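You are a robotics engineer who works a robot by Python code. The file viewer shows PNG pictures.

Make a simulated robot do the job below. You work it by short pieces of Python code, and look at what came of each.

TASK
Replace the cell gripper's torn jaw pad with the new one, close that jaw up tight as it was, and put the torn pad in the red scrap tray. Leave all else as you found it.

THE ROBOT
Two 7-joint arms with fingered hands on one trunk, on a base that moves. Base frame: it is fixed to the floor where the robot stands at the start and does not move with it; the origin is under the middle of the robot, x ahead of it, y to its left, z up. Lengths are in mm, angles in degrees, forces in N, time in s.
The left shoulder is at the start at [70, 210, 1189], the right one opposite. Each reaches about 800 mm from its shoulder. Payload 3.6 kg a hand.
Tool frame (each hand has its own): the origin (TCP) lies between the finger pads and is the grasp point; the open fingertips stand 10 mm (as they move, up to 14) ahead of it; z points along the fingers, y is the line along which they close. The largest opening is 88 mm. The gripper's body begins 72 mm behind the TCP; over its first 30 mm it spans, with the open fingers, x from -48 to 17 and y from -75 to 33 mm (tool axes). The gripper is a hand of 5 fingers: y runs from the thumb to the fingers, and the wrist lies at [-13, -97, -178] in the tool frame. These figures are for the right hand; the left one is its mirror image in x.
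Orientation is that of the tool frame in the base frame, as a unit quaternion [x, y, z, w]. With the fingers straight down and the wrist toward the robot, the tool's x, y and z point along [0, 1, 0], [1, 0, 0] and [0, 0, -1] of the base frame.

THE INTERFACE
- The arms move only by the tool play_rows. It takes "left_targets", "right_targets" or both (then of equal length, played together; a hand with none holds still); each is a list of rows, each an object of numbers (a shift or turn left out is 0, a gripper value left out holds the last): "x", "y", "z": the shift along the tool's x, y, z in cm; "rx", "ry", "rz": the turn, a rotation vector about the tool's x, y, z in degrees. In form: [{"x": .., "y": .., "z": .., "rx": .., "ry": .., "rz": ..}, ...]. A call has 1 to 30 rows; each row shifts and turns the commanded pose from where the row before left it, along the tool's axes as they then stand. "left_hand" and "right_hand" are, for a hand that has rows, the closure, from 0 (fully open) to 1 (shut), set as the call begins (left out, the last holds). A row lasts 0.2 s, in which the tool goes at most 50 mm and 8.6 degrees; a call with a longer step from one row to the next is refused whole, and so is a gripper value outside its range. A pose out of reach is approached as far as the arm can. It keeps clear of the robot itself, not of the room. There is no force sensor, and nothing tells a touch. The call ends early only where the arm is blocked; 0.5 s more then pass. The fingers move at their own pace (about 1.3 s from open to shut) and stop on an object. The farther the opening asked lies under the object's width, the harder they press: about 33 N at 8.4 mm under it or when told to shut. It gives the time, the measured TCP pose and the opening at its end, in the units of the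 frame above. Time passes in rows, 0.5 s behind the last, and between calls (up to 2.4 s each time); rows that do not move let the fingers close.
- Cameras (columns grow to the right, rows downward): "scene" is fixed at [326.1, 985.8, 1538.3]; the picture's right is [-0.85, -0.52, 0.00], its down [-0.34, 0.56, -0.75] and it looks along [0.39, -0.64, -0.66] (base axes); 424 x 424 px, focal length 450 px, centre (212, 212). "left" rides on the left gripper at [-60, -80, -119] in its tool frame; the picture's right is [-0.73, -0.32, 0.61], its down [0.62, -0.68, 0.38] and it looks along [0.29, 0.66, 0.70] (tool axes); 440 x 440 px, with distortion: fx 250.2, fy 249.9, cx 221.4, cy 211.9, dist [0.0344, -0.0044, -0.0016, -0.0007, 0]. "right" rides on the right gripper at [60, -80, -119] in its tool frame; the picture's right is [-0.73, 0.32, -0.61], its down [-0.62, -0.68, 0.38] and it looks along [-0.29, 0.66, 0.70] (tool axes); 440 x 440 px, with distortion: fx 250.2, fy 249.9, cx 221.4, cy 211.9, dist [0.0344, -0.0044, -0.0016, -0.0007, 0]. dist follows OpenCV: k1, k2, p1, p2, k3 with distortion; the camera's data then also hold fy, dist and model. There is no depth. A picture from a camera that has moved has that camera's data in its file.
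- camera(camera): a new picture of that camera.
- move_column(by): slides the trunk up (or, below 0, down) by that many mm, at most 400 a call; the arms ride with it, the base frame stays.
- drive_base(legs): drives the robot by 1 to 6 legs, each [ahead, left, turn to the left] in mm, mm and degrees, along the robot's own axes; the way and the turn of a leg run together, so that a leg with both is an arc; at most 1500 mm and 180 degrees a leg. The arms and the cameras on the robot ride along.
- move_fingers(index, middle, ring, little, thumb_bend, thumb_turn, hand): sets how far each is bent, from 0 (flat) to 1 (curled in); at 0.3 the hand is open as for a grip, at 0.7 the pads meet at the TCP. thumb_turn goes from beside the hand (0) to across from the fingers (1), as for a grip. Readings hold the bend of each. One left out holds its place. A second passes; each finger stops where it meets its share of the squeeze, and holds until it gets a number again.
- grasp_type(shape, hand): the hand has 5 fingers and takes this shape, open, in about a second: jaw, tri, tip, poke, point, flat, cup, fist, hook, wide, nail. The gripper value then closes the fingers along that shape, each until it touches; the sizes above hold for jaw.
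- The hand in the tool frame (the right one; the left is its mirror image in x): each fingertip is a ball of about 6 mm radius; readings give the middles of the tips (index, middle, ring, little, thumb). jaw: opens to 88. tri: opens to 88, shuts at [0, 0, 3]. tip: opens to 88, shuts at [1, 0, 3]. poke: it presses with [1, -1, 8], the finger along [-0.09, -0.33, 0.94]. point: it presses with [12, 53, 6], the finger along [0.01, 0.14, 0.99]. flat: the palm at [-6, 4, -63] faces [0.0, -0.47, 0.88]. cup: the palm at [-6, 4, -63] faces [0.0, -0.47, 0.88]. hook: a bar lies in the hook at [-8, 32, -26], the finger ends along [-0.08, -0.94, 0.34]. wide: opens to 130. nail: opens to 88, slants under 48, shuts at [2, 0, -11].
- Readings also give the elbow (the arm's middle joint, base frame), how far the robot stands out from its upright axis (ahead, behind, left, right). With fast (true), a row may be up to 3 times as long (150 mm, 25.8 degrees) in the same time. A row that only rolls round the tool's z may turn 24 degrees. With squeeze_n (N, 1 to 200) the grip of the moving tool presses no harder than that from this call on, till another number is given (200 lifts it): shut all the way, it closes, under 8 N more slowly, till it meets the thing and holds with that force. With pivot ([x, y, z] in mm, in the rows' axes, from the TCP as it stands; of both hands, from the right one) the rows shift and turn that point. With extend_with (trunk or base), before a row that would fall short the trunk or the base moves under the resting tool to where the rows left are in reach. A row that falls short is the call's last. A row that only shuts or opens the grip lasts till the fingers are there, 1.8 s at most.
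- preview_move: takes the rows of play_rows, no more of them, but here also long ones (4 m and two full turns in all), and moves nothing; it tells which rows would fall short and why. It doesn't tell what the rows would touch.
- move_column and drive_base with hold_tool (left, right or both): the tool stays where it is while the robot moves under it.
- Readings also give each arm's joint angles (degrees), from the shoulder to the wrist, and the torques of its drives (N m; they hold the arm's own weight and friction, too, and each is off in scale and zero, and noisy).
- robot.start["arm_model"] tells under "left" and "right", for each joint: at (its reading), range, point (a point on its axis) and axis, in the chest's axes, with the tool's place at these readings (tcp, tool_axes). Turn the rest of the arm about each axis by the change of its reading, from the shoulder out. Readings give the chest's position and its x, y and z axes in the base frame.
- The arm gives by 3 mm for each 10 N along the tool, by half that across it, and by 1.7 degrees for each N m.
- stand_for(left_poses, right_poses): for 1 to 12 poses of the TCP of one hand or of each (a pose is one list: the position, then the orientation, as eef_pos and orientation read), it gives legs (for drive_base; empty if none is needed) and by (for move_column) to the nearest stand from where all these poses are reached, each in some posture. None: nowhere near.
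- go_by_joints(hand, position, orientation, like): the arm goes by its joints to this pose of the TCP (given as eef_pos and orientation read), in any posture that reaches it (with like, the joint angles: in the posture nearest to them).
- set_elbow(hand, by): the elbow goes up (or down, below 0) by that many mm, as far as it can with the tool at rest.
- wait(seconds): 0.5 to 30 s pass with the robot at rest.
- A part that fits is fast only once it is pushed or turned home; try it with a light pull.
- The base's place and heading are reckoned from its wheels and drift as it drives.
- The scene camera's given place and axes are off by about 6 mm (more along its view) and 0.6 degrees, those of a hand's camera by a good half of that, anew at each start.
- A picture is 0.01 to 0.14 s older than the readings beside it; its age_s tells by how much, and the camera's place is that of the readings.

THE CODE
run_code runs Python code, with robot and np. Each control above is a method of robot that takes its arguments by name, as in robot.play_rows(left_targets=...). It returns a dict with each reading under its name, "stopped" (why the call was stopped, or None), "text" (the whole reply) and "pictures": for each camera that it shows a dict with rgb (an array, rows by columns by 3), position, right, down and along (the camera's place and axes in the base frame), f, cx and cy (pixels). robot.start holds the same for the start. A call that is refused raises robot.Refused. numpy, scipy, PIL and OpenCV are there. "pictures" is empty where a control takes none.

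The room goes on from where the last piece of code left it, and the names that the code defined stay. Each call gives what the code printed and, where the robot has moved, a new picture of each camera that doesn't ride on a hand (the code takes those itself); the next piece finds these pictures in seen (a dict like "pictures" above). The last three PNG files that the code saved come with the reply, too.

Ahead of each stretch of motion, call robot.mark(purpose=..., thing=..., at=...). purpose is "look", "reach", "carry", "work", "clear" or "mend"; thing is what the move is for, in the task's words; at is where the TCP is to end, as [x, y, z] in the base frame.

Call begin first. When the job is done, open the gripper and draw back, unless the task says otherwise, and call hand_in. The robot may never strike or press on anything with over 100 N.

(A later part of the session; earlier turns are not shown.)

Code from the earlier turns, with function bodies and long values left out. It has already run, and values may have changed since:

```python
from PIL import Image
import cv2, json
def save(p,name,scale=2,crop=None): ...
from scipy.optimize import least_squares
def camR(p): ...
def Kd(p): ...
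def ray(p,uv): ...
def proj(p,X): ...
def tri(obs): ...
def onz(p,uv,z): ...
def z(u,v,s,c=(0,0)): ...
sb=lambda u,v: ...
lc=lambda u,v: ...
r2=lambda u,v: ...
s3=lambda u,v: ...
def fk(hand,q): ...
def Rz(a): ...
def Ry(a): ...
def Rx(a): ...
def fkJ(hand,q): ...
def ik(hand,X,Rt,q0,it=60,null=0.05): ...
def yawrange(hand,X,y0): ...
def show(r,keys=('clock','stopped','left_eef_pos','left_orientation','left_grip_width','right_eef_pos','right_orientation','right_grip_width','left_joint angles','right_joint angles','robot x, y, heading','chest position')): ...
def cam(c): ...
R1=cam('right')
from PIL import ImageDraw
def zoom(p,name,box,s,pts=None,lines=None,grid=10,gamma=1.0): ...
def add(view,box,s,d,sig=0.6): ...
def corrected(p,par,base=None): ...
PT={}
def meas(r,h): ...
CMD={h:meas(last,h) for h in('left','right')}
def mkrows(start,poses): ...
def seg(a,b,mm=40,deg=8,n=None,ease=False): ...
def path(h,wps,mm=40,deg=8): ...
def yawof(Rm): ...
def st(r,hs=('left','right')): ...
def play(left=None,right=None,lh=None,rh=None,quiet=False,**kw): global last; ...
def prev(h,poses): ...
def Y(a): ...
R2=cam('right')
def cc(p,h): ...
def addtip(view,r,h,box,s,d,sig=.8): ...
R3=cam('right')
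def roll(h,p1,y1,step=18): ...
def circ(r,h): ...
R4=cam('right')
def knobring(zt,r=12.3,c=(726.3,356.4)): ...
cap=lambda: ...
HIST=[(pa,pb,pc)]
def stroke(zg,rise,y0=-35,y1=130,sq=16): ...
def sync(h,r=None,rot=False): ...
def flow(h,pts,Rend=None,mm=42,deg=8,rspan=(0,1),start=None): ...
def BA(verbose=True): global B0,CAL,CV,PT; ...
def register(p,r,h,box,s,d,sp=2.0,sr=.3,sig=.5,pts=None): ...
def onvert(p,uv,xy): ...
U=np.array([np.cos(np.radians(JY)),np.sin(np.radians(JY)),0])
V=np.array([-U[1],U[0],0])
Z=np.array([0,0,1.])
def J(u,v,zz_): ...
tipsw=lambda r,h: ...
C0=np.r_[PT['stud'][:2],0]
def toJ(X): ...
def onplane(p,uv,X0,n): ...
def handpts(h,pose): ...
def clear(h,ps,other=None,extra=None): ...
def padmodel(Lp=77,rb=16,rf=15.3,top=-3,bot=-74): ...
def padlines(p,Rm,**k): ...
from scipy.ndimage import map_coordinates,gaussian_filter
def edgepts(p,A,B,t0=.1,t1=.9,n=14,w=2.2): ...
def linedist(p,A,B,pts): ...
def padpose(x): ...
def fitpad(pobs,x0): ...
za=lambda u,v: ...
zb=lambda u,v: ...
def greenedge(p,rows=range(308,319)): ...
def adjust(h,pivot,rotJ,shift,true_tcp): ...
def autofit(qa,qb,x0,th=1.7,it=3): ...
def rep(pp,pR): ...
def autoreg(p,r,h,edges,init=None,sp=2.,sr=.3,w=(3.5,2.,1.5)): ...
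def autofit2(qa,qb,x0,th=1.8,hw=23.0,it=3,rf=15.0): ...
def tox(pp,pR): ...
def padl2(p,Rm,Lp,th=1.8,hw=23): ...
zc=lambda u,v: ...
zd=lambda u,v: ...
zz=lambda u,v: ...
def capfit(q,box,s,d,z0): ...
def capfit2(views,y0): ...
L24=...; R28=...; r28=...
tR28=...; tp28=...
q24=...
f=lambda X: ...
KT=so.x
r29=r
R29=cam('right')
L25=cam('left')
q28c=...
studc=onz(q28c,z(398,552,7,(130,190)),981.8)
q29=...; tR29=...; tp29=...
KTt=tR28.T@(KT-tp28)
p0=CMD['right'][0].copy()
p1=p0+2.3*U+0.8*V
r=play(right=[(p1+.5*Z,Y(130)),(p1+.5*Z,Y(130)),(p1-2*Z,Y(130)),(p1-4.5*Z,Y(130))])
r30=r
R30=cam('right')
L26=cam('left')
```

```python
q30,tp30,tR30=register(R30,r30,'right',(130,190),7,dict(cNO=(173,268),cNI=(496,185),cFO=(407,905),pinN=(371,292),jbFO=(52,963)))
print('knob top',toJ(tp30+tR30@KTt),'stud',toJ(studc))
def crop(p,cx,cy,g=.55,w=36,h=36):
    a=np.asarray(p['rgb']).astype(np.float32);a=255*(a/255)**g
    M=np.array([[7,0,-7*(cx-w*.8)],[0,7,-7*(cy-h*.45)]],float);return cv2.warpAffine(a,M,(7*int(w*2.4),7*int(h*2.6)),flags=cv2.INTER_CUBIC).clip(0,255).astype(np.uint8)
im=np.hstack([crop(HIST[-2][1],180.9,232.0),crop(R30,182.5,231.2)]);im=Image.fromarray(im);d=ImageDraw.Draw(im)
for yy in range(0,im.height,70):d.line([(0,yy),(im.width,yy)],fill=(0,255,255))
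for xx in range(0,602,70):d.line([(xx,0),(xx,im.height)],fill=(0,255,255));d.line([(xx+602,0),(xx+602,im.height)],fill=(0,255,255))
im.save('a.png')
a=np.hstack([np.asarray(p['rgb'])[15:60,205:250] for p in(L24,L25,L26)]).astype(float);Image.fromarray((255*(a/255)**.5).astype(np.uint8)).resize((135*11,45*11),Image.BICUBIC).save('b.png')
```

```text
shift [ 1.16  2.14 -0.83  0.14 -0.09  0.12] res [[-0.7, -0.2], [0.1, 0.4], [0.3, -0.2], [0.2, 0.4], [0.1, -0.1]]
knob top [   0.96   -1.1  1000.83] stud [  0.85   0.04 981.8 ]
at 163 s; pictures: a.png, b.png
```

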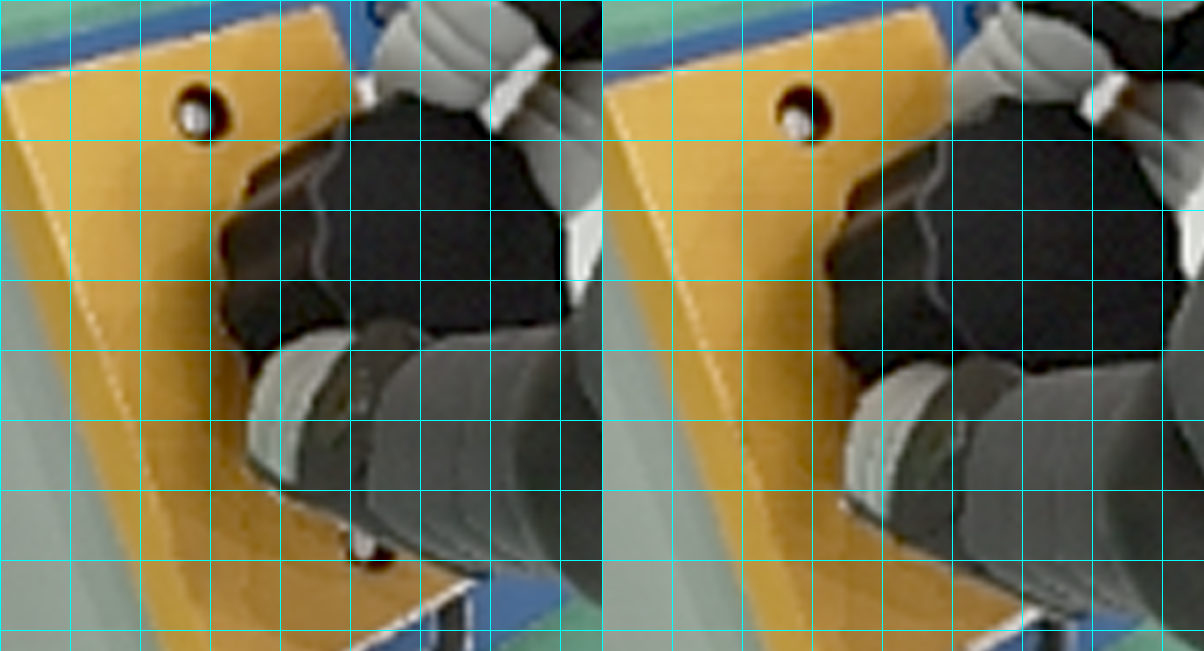

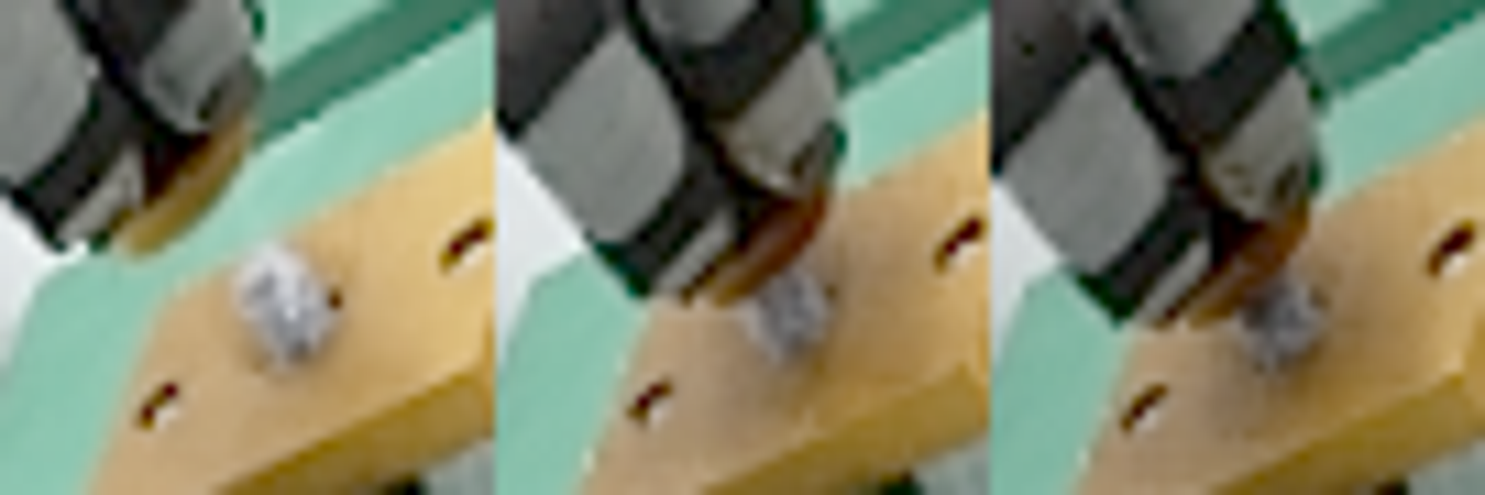

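```python
def shift(pa,pb,box,guess,mask=None):
    A=cv2.cvtColor(np.asarray(pa['rgb']).astype(np.float32),cv2.COLOR_RGB2GRAY);B=cv2.cvtColor(np.asarray(pb['rgb']).astype(np.float32),cv2.COLOR_RGB2GRAY)
    vv,uu=np.mgrid[box[1]:box[3],box[0]:box[2]];a=A[vv,uu].ravel()
    f=lambda s:map_coordinates(B,[vv.ravel()+s[1],uu.ravel()+s[0]],order=3)*s[2]+s[3]-a
    return least_squares(f,[*guess,1,0],loss='soft_l1',f_scale=8).x[:2]
cs=shift(L24,L26,(235,18,265,62),(0,0));hs=shift(L24,L26,(208,18,226,33),(6.2,6.8));print(cs,hs)
# hand point seen in the left picture: fingertips near the knob
Xh=tp28+tR28@np.array([0,17,0.]);print(proj(q24,Xh))
pn=['cNO','cNI','cFO','pinN'];uv28=np.array([z(*w,7,(130,190)) for w in[(75,333),(405,246),(303,953),(276,356)]]);uv30=np.array([z(*w,7,(130,190)) for w in[(173,268),(496,185),(407,905),(371,292)]])
Xc=np.array([PT[n] for n in pn])
def f(d):
    q=dict(q28c);q['position']=q28c['position']+d
    return np.r_[((proj(q,Xc)-proj(q28c,Xc)-(uv30-uv28))/.5).ravel(),(proj(q24,Xh+d)[0]-proj(q24,Xh)[0]-(hs-cs))/.25]
so=least_squares(f,[0,-4,-13]);print(so.x,so.fun.round(1))
f=lambda X:np.r_[(proj(q28c,X)[0]-z(620,442,7,(130,190)))/.6,(proj(q24,X-[0,0,17.5])[0]-z(318,316,10,(190,0)))/.6]
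k=least_squares(f,KT).x;print(toJ(k),toJ(k+so.x),'stud',toJ(studc))
```

```text
[-0.14  0.06] [7.41 8.21]
[[215.98  24.42]]
[  1.47  -4.3  -12.77] [-1.1 -0.7 -0.4  0.3  1.3 -0.5 -0.5  0.7  0.5 -0.1]
[  -0.36    4.32 1013.04] [   0.83   -0.06 1000.27] stud [  0.85   0.04 981.8 ]
at 163 s; pictures: none, as the robot has not moved
```

```python
p0=CMD['right'][0].copy()
c=np.array([.2,-1.0,0]);ax=p0+Y(130)@c
ps=[(ax-Y(a)@c-[0,0,.4*(130-a)/160],Y(a)) for a in np.linspace(130,-30,12)[1:]]
r=play(right=ps);r31=r;R31=cam('right');L27=cam('left');print(circ(r,'right'))
im=np.hstack([np.asarray(p['rgb'])[200:330,140:260] for p in(HIST[-2][0],R31)]).astype(float);Image.fromarray((255*(im/255)**.6).astype(np.uint8)).resize((240*6,130*6),Image.BICUBIC).save('a.png')
zoom(L27,'c.png',(190,0,280,90),10,gamma=.6)
```

```text
t 165.8 stopped None
right [726.4 353.8 994.8] err [-3.66  0.61  2.7 ] rot err [ 0.21 -0.14 -0.16] yaw -30.2 w 19.5 
   q [113.9, -8.7, -119.2, 85.8, 85.9, -80.9, 126.1] tq [11.87, 3.47, 2.0, -2.64, -0.11, -0.98, -0.19] 
   tips [[7.1, 15.3, 3.8], [-6.7, 14.8, 2.9], [-21.4, -4.1, -54.9], [-30.5, -5.1, -58.8], [1.3, -18.8, 2.2]]
(array([ 0.79, -1.17]), np.float64(17.637839394493714), array([725.79, 355.08, 991.84]))
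at 166 s; pictures: scene, a.png, c.png
```

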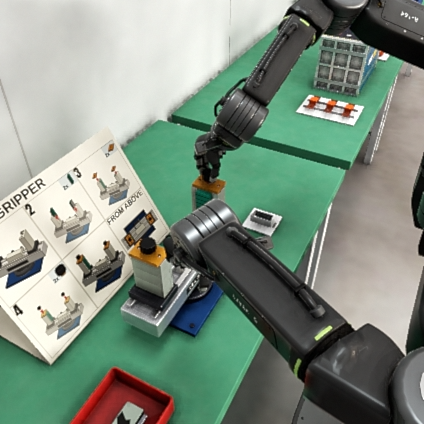

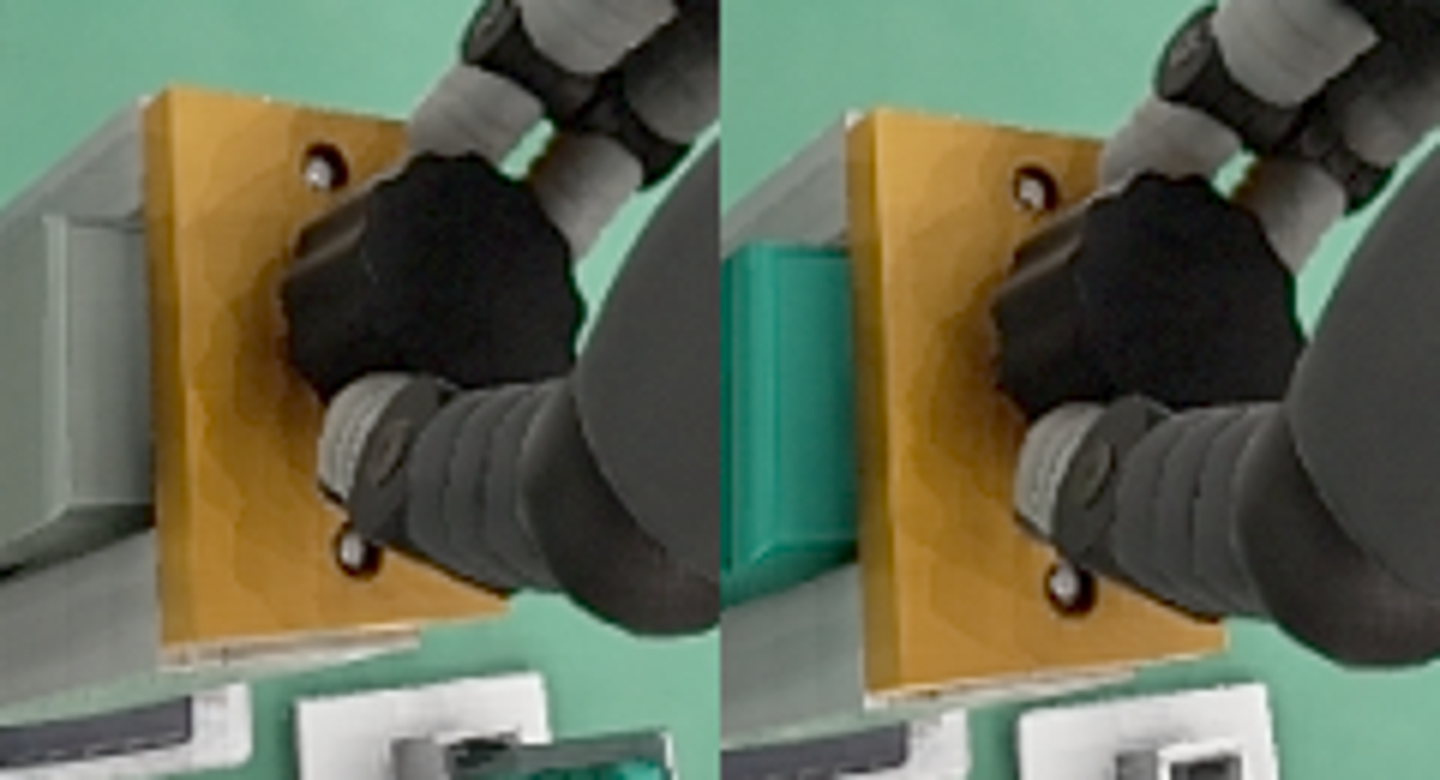

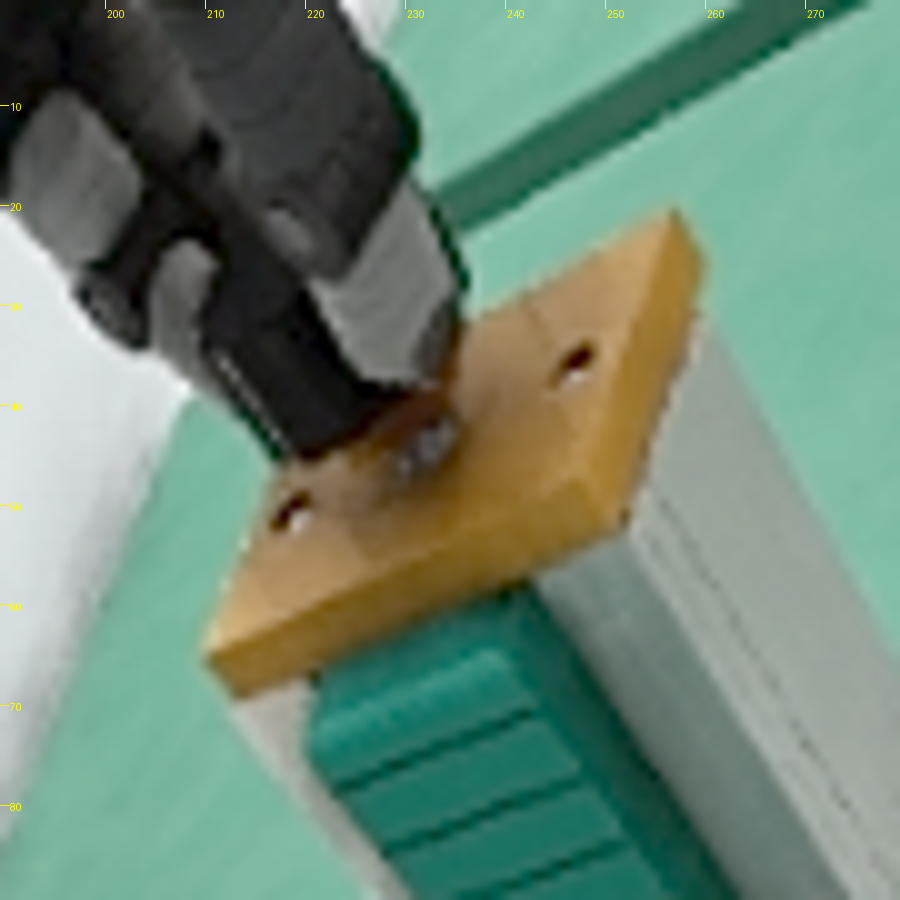

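```python
p0=CMD['right'][0].copy()
r=play(right=[(p0+3*Z,Y(-30)),(p0+5.5*Z,Y(-30))]);R32=cam('right');L28=cam('left')
im=np.hstack([np.asarray(p['rgb'])[200:330,140:260] for p in(R31,R32)]).astype(float);Image.fromarray((255*(im/255)**.6).astype(np.uint8)).resize((240*6,130*6),Image.BICUBIC).save('a.png')
zoom(L28,'c.png',(190,0,280,90),10,gamma=.6)
```

```text
t 166.5 stopped None
right [727.2 355.1 996.3] err [-2.86  1.91 -1.3 ] rot err [0.26 0.02 0.  ] yaw -30.0 w 18.7 
   q [114.3, -8.7, -119.2, 86.0, 86.1, -81.0, 125.9] tq [15.94, 4.8, 3.72, -3.51, -0.85, -1.31, -0.13] 
   tips [[7.1, 15.3, 3.8], [-6.7, 14.8, 2.9], [-21.4, -4.1, -54.9], [-30.5, -5.1, -58.8], [1.3, -18.8, 2.2]]
at 166 s; pictures: scene, a.png, c.png
```

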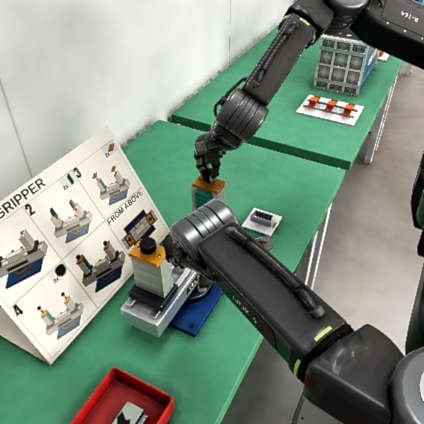

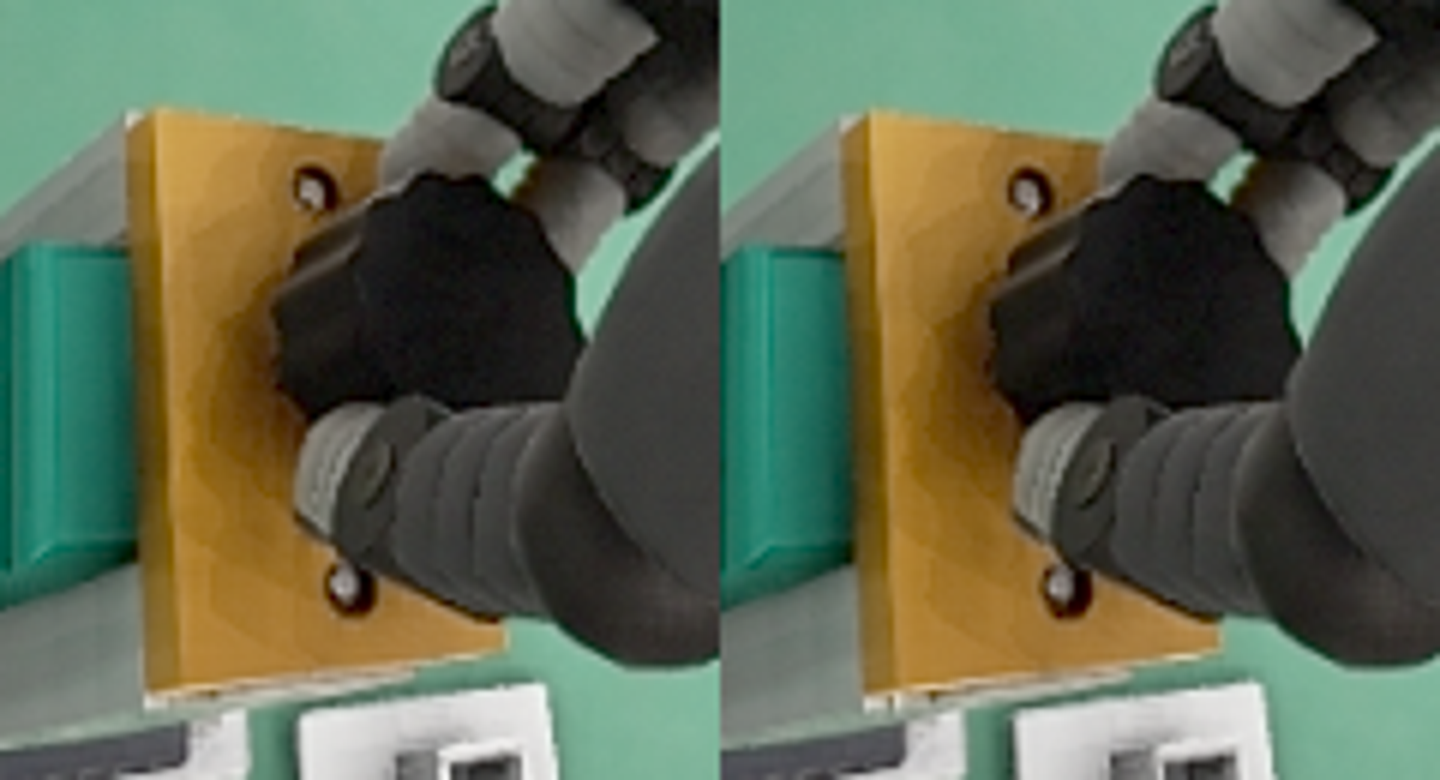

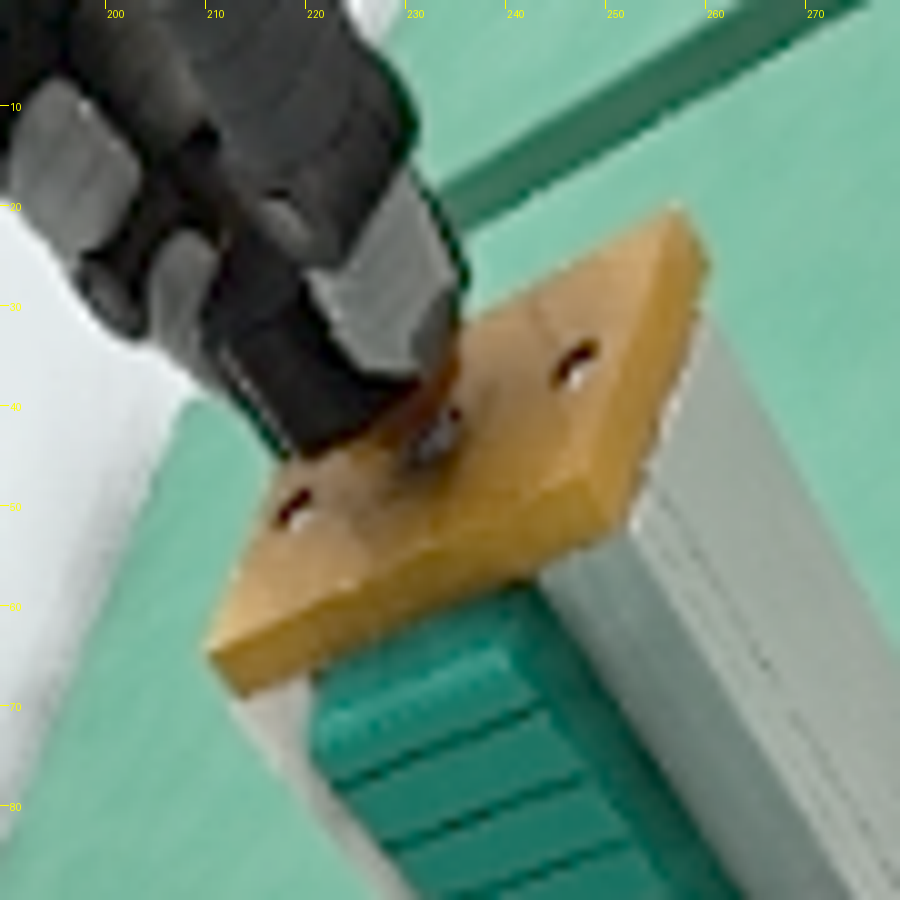

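```python
OFF=np.array([-3.3,1.0,1.0])   # reading minus my commanded pose
KC=np.array([726.0,355.6]);ZG=993.6;DONE=160;H2=[]
def cw(sq=16,y1=-30,step=20):
    global OFF,ZG,DONE
    tg=np.r_[KC,ZG]
    r=play(right=[(np.r_[CMD['right'][0][:2],ZG-OFF[2]],CMD['right'][1])]*2,rh=0.55,quiet=True)
    r=play(right=roll('right',tg-OFF,130,23),quiet=True)
    e=meas(r,'right')[0]-CMD['right'][0];OFF=.5*OFF+.5*e
    w0=r['right_grip_width']
    r=play(right=[CMD['right']],rh=1.0,squeeze_n=sq,quiet=True);pb=cam('right');rb=r
    ZG-=.45
    r=play(right=roll('right',np.r_[KC,ZG-.5]-OFF,y1,step),quiet=True);pc=cam('right');DONE+=130-y1
    H2.append((pb,pc,rb,r))
    print(DONE,'open w',w0,'grip',rb['right_eef_pos'],np.array(rb['right_fingertips'])[[0,1,4]].tolist(),'\n   end',r['right_eef_pos'],np.array(r['right_fingertips'])[[0,1,4]].tolist(),'yaw %.1f'%yawof(meas(r,'right')[1]),'tq',r['right_joint torques'],r['stopped'])
    return r
def strip(ps,name,box=(165,215,255,305),s=4,g=.55):
    rows=[np.hstack([np.asarray(p['rgb'])[box[1]:box[3],box[0]:box[2]] for p in row]) for row in ps];im=np.vstack(rows).astype(float)
    Image.fromarray((255*(im/255)**g).astype(np.uint8)).resize((im.shape[1]*s,im.shape[0]*s),Image.BICUBIC).save(name)
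robot.mark(purpose='work',thing="knob",at=J(0,0,992).tolist())
for i in range(4):
    r=cw()
    if r['stopped']:break
strip([[h[0] for h in H2],[h[1] for h in H2]],'a.png');L29=cam('left');zoom(L29,'c.png',(190,0,280,90),10,gamma=.6)
```

```text
320 open w 39.1 grip [726.0, 355.6, 993.6] [[8.1, 14.5, 2.8], [-7.7, 17.1, 3.4], [0.4, -17.6, 1.7]] 
   end [726.8, 354.9, 994.2] [[8.6, 15.9, 2.7], [-6.7, 16.1, 3.1], [0.4, -17.6, 1.7]] yaw -30.2 tq [11.32, 3.56, 1.57, -2.45, -0.01, -1.18, -0.18] None
480 open w 39.0 grip [724.5, 354.8, 994.6] [[8.2, 17.0, 2.6], [-8.1, 16.8, 3.6], [1.0, -18.1, 2.0]] 
   end [726.6, 355.7, 992.9] [[8.6, 16.1, 3.6], [-7.8, 15.8, 3.3], [0.1, -17.8, 0.8]] yaw -30.0 tq [12.01, 3.76, 1.62, -2.55, -0.15, -1.33, -0.21] None
640 open w 39.5 grip [727.0, 354.6, 993.1] [[8.2, 16.2, 4.4], [-8.1, 17.6, 3.1], [-0.7, -17.2, 2.1]] 
   end [727.3, 354.3, 992.8] [[7.8, 15.2, 4.7], [-7.0, 16.2, 2.9], [-2.4, -19.0, 2.7]] yaw -29.7 tq [13.06, 2.35, 3.14, -3.53, -0.69, 0.04, 0.0] None
800 open w 40.0 grip [727.7, 355.9, 992.2] [[7.4, 16.7, 3.5], [-7.0, 16.1, 3.1], [-0.1, -18.1, 1.6]] 
   end [726.2, 356.0, 992.4] [[7.4, 16.7, 3.5], [-7.8, 16.1, 2.8], [-1.3, -18.0, 1.3]] yaw -29.5 tq [13.15, 2.66, 2.97, -3.51, -0.78, -0.05, 0.02] None
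at 197 s; pictures: scene, a.png, c.png
```

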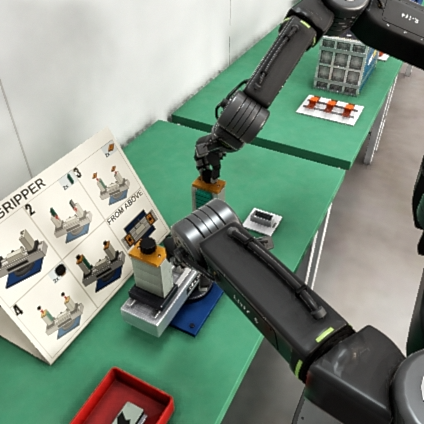

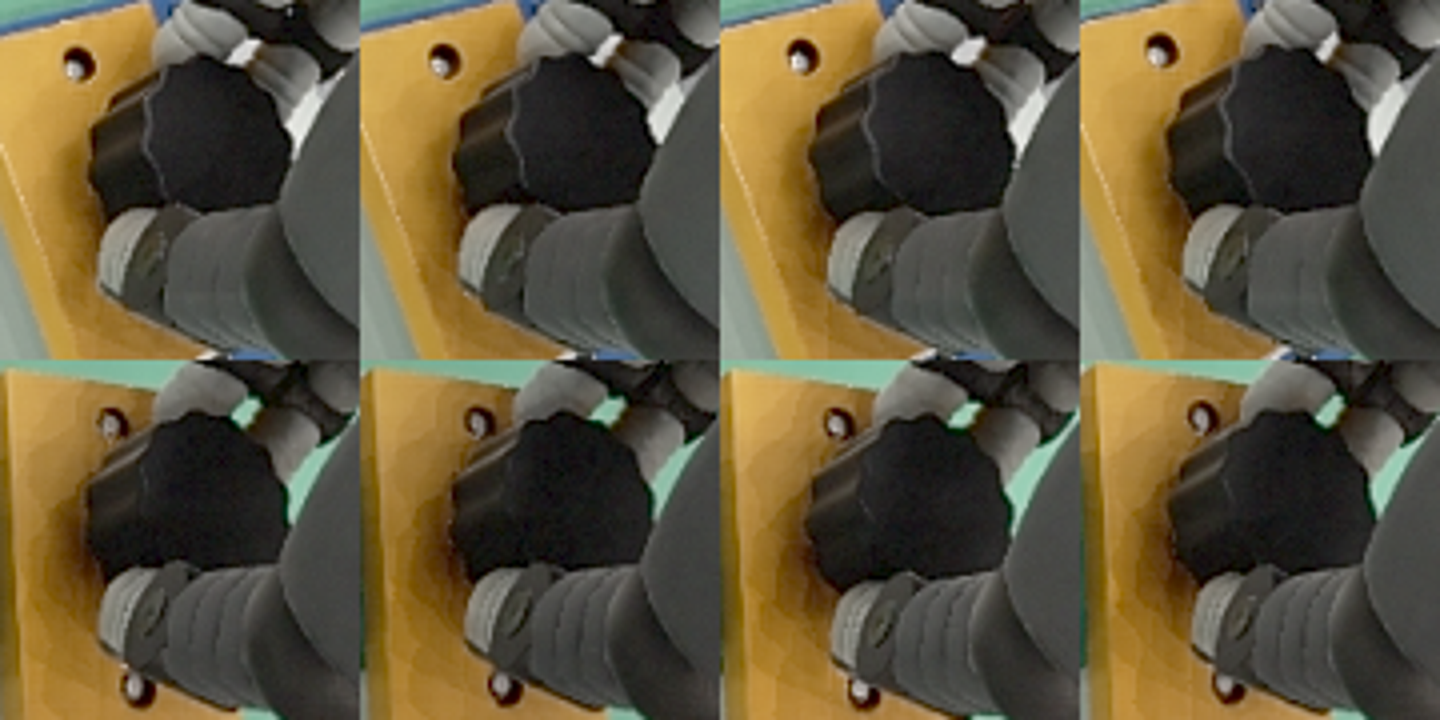

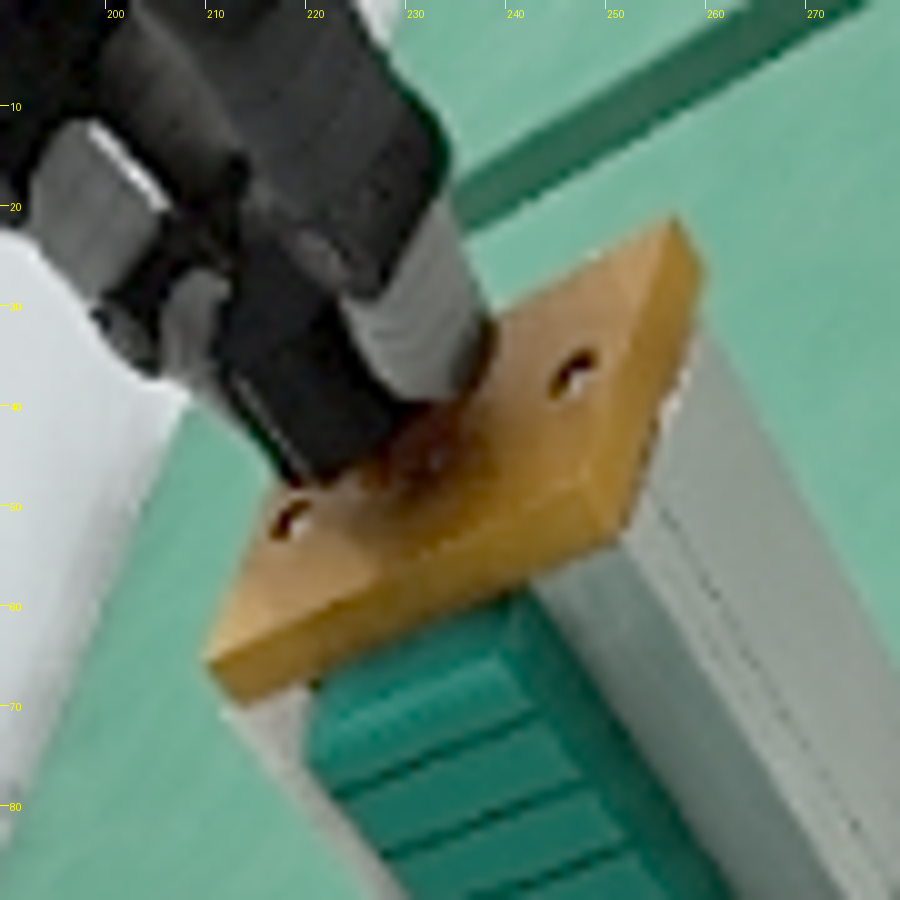

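```python
def twist(ra,rb):
    a=np.array(ra['right_fingertips'])[[0,1,4],:2];b=np.array(rb['right_fingertips'])[[0,1,4],:2];a=a-a.mean(0);b=b-b.mean(0)
    return np.degrees(np.arctan2((a[:,0]*b[:,1]-a[:,1]*b[:,0]).sum(),(a*b).sum()))
print([round(twist(h[2],h[3]),1) for h in H2]);n0=len(H2)
for i in range(4):
    r=cw();tw=twist(H2[-1][2],r);print('   twist',tw)
    if r['stopped'] or abs(tw)>7 or r['right_joint torques'][6]>.14:break
strip([[h[0] for h in H2[n0:]],[h[1] for h in H2[n0:]]],'a.png');L29=cam('left');zoom(L29,'c.png',(190,0,280,90),10,gamma=.6)
```

```text
[np.float64(0.1), np.float64(-1.7), np.float64(-2.8), np.float64(-1.2)]
960 open w 39.0 grip [727.2, 356.0, 990.7] [[7.9, 16.5, 2.5], [-6.3, 16.2, 2.8], [0.0, -18.1, 2.2]] 
   end [726.9, 356.1, 990.6] [[8.5, 15.5, 3.1], [-7.6, 15.7, 3.8], [-1.5, -18.1, 1.8]] yaw -29.7 tq [13.63, 2.79, 3.25, -4.19, -0.97, -0.04, 0.07] None
   twist -1.973728340647793
1120 open w 39.4 grip [727.0, 356.9, 990.9] [[8.2, 15.8, 2.6], [-6.8, 15.5, 2.8], [-0.2, -19.4, 2.8]] 
   end [727.0, 355.2, 989.3] [[7.6, 16.4, 3.2], [-6.9, 15.4, 2.7], [-0.5, -18.1, 1.9]] yaw -29.6 tq [12.8, 2.55, 2.9, -2.79, -0.27, -0.46, -0.12] None
   twist 0.3716652440110597
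1280 open w 39.5 grip [727.0, 355.3, 990.2] [[6.9, 15.8, 2.8], [-8.8, 15.6, 3.7], [1.3, -18.3, 1.7]] 
   end [728.0, 356.3, 991.4] [[7.8, 14.3, 3.8], [-8.9, 14.7, 2.4], [-1.9, -18.8, 2.1]] yaw -29.5 tq [13.53, 3.12, 2.73, -3.73, -0.87, -0.38, 0.02] None
   twist -5.516497352916155
1440 open w 40.1 grip [724.4, 356.6, 989.4] [[7.0, 15.1, 3.5], [-7.6, 14.8, 2.6], [0.0, -19.5, 3.5]] 
   end [729.2, 354.4, 989.4] [[8.2, 14.4, 2.9], [-7.3, 14.4, 2.7], [-1.0, -19.6, 1.9]] yaw -29.5 tq [13.06, 3.09, 3.2, -3.56, -0.81, -0.29, -0.06] None
   twist -2.7178839585201824
at 228 s; pictures: scene, a.png, c.png
```

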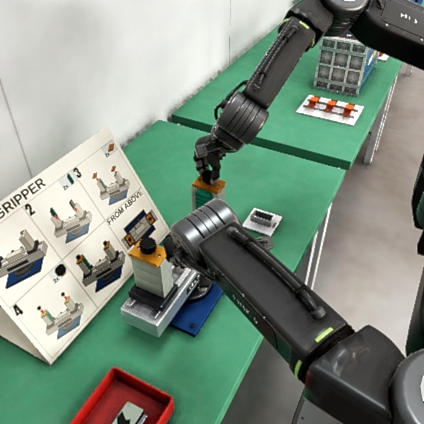

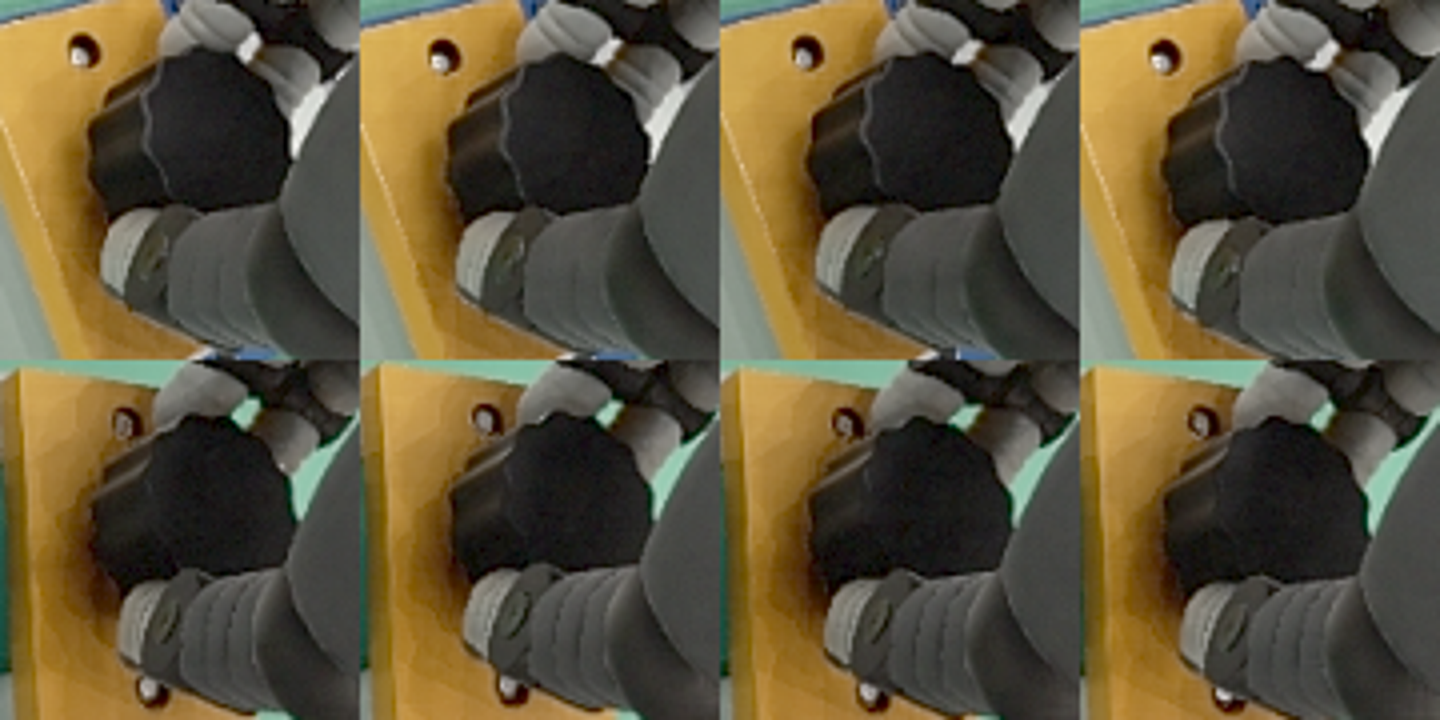

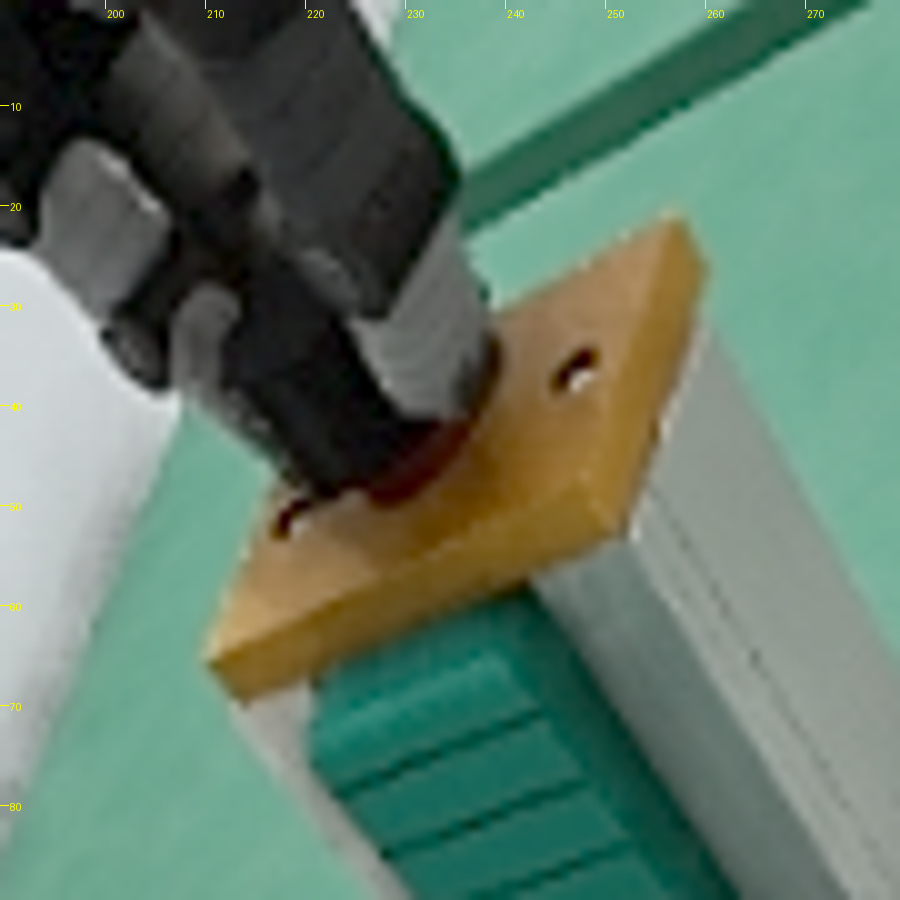

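```python
ZG=990.5
def regrip(sq,y0=130):
    global OFF
    play(right=[CMD['right']]*2,rh=0.55,quiet=True)
    r=play(right=roll('right',np.r_[KC,ZG]-OFF,y0,23),quiet=True)
    e=meas(r,'right')[0]-CMD['right'][0];OFF=.5*OFF+.5*e
    return play(right=[CMD['right']],rh=1.0,squeeze_n=sq,quiet=True)
def rep2(r): print('yaw %.1f'%yawof(meas(r,'right')[1]),r['right_eef_pos'],np.array(r['right_fingertips'])[[0,1,4]].tolist(),'tw %.1f'%twist(rb,r),'tq',r['right_joint torques'],r['stopped'])
rb=regrip(24);rep2(rb);PS=[cam('right')]
for y1 in(90,50,10,-30):
    r=play(right=roll('right',np.r_[KC,ZG-.3]-OFF,y1,14),quiet=True);rep2(r);PS.append(cam('right'))
    if twist(rb,r)<-9 or r['stopped']:break
strip([PS],'a.png');L29=cam('left');zoom(L29,'c.png',(190,0,280,90),10,gamma=.6)
```

```text
yaw 130.4 [724.9, 356.4, 989.6] [[6.0, 15.9, 4.5], [-7.8, 16.2, 2.5], [0.3, -18.1, 3.1]] tw 0.0 tq [15.22, -0.48, 4.55, -1.04, 0.56, 0.33, -0.21] None
yaw 90.7 [725.2, 355.0, 990.3] [[6.3, 14.7, 4.4], [-7.8, 16.2, 2.5], [0.3, -18.1, 3.1]] tw -0.7 tq [15.39, 2.79, 4.43, -2.54, -0.35, 0.58, -0.27] None
yaw 50.5 [724.6, 357.0, 988.8] [[7.5, 14.9, 4.3], [-7.3, 16.3, 3.9], [-2.2, -18.3, 2.0]] tw -5.7 tq [13.92, 3.35, 2.98, -4.77, -0.7, -0.66, -0.29] None
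yaw 10.6 [726.2, 357.5, 990.5] [[6.9, 12.5, 2.8], [-6.7, 16.9, 2.8], [-6.0, -17.8, 2.0]] tw -13.1 tq [13.33, 4.32, 2.24, -3.31, -0.57, -1.93, -0.17] None
at 237 s; pictures: scene, a.png, c.png
```

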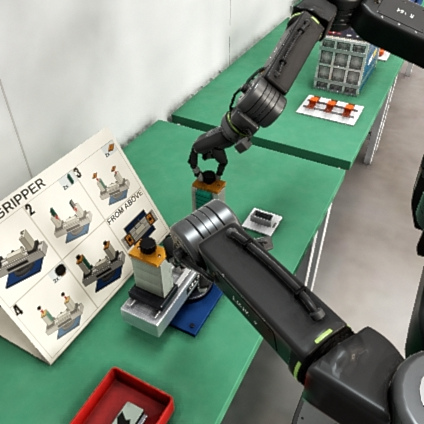

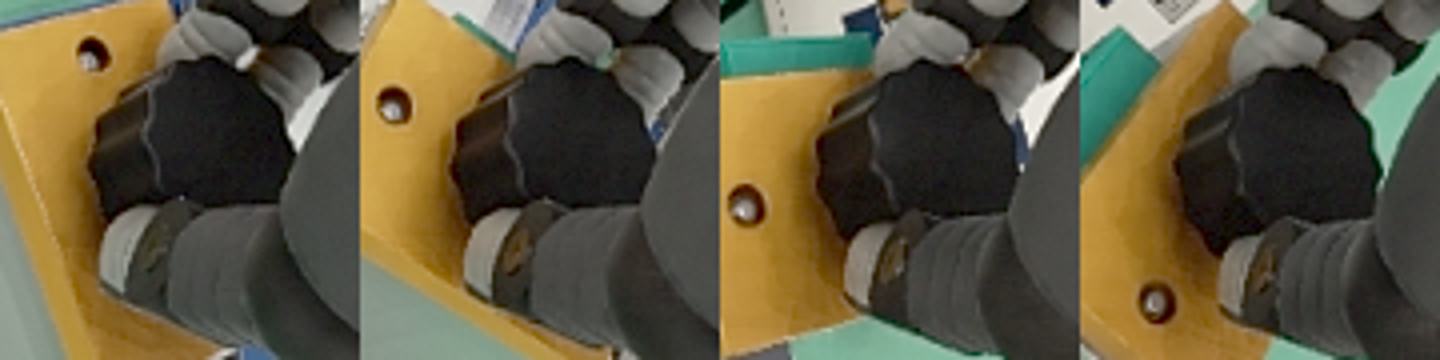

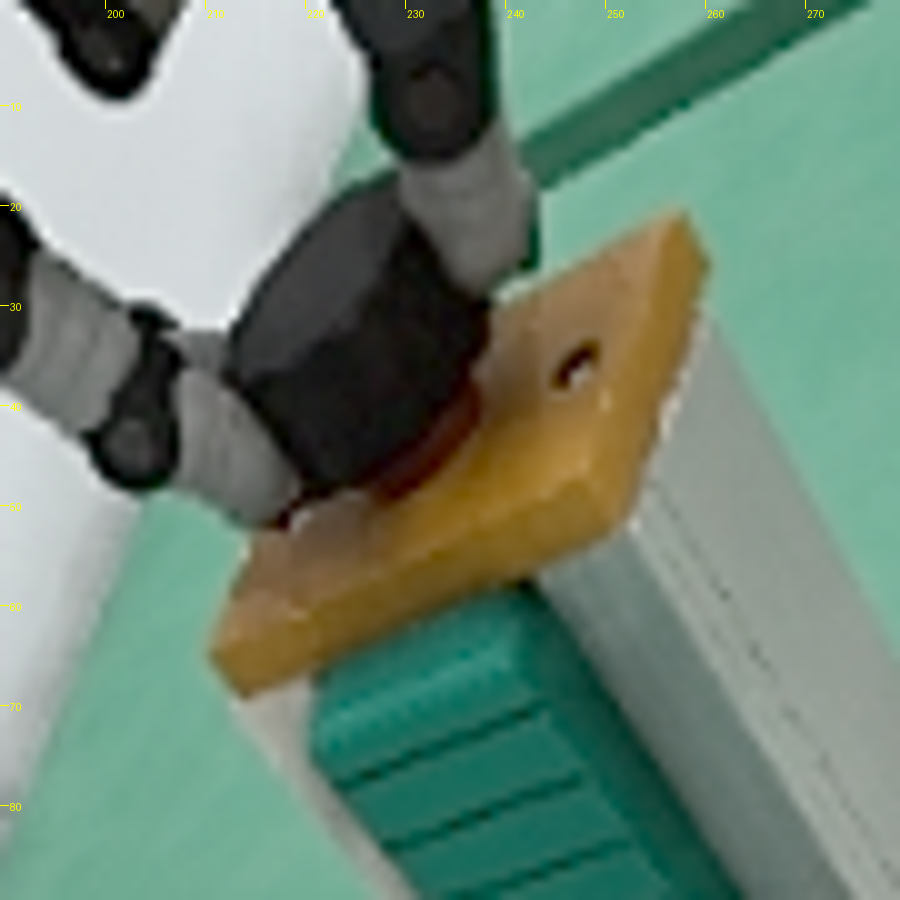

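```python
def flute(p,zb=980.6,c=None,ret=False):
    q=cc(p,'right');img=np.asarray(p['rgb']).astype(float);red=img[...,0]
    c=C0[:2];cam_=q['position'];a0=np.arctan2(cam_[1]-c[1],cam_[0]-c[0])
    an=a0+np.radians(np.arange(-85,86,1.5));rr=np.arange(9,19,.1);out=[]
    for a in an:
        uv=proj(q,np.c_[c[0]+rr*np.cos(a),c[1]+rr*np.sin(a),np.full(len(rr),zb)])
        v=map_coordinates(red,[uv[:,1],uv[:,0]],order=1);b=map_coordinates(img[...,2],[uv[:,1],uv[:,0]],order=1)
        s=v-b;hi=s[-15:].mean()
        if hi>25 and s[:10].mean()<12:
            g=np.gradient(gaussian_filter(s,2));i=g.argmax();out.append((a,rr[i]))
    out=np.array(out);a,rad=out.T
    A=np.c_[np.ones(len(a)),np.cos(a),np.sin(a),np.cos(12*a),np.sin(12*a)]
    so=least_squares(lambda w:A@w-rad,np.linalg.lstsq(A,rad,rcond=None)[0],loss='soft_l1',f_scale=.15);w=so.x
    return round(float(np.degrees(np.arctan2(w[4],w[3]))/12%30),1),round(float(np.hypot(w[3],w[4])),2),len(a),round(float(np.std(so.fun)),2)
print('orig',[flute(p) for p in(R2,R3)],'after 165',flute(R4,981))
print([(flute(h[0],981.5),flute(h[1],981)) for h in H2[-2:]])
print([flute(p) for p in PS])
```

```text
orig [(3.9, 0.36, 99, 1.01), (0.1, 0.29, 63, 1.04)] after 165 (2.4, 0.25, 81, 1.22)
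[((7.1, 0.35, 72, 1.06), (7.9, 0.13, 75, 0.46)), ((14.4, 0.45, 60, 1.02), (0.1, 0.29, 77, 0.88))]
[(10.0, 0.45, 68, 0.95), (2.1, 0.44, 66, 0.71), (3.2, 0.34, 81, 1.11), (29.5, 0.12, 91, 1.64)]
at 237 s; pictures: none, as the robot has not moved
```

```python
def rect(p,zt,s=10,h=21,g=.45):
    q=cc(p,'right');uu,vv=np.meshgrid(np.arange(-h,h,1/s),np.arange(h,-h,-1/s))
    uv=proj(q,np.c_[C0[0]+uu.ravel(),C0[1]+vv.ravel(),np.full(uu.size,zt)]).astype(np.float32).reshape(*uu.shape,2)
    a=(255*(np.asarray(p['rgb'])/255.)**g).astype(np.float32);return cv2.remap(a,uv[...,0],uv[...,1],cv2.INTER_CUBIC).clip(0,255).astype(np.uint8)
def sheet(ps,name,zt=994.3):
    ims=[]
    for p in ps:
        a=rect(p,zt).copy()
        for k in range(12):
            t=np.radians(30*k);cv2.line(a,(int(210+160*np.cos(t)),int(210-160*np.sin(t))),(int(210+185*np.cos(t)),int(210-185*np.sin(t))),(255,0,0),1)
        ims.append(a)
    while len(ims)%3:ims.append(ims[0]*0)
    Image.fromarray(np.vstack([np.hstack(ims[i:i+3]) for i in range(0,len(ims),3)])).save(name)
sheet([R2,R1]+PS,'a.png')
```

```text
at 237 s; pictures: a.png
```

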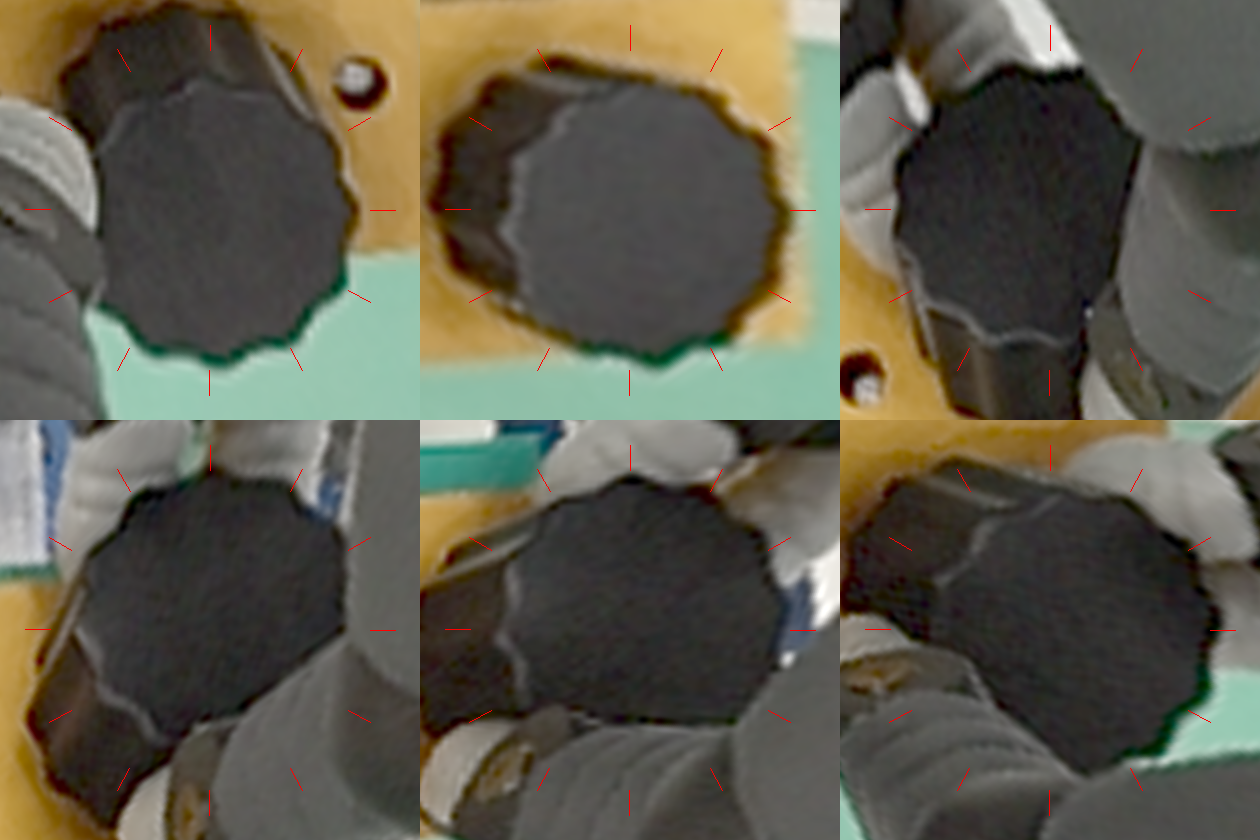

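```python
PS2=[PS[-1]]
for i,y1 in enumerate((-5,-20)):
    ps=roll('right',np.r_[KC,ZG-.3]-OFF,y1,8)
    r=play(right=([CMD['right']]*2 if i==0 else [])+ps,rh=1.0,squeeze_n=200,quiet=True);rep2(r);PS2.append(cam('right'))
sheet(PS2,'a.png');strip([PS2],'b.png')
```

```text
yaw -4.1 [727.2, 355.1, 990.7] [[7.3, 14.7, 2.8], [-7.3, 14.8, 2.8], [-3.2, -18.6, 1.7]] tw -6.5 tq [12.33, 1.33, 3.96, -2.71, -0.17, -0.2, 0.12] None
yaw -19.0 [727.3, 354.4, 989.2] [[9.4, 14.3, 3.9], [-12.0, 9.9, 1.2], [-5.5, -16.6, 1.4]] tw -6.1 tq [14.53, 1.55, 5.4, -4.13, -1.38, 0.6, 0.34] None
at 240 s; pictures: scene, a.png, b.png
```

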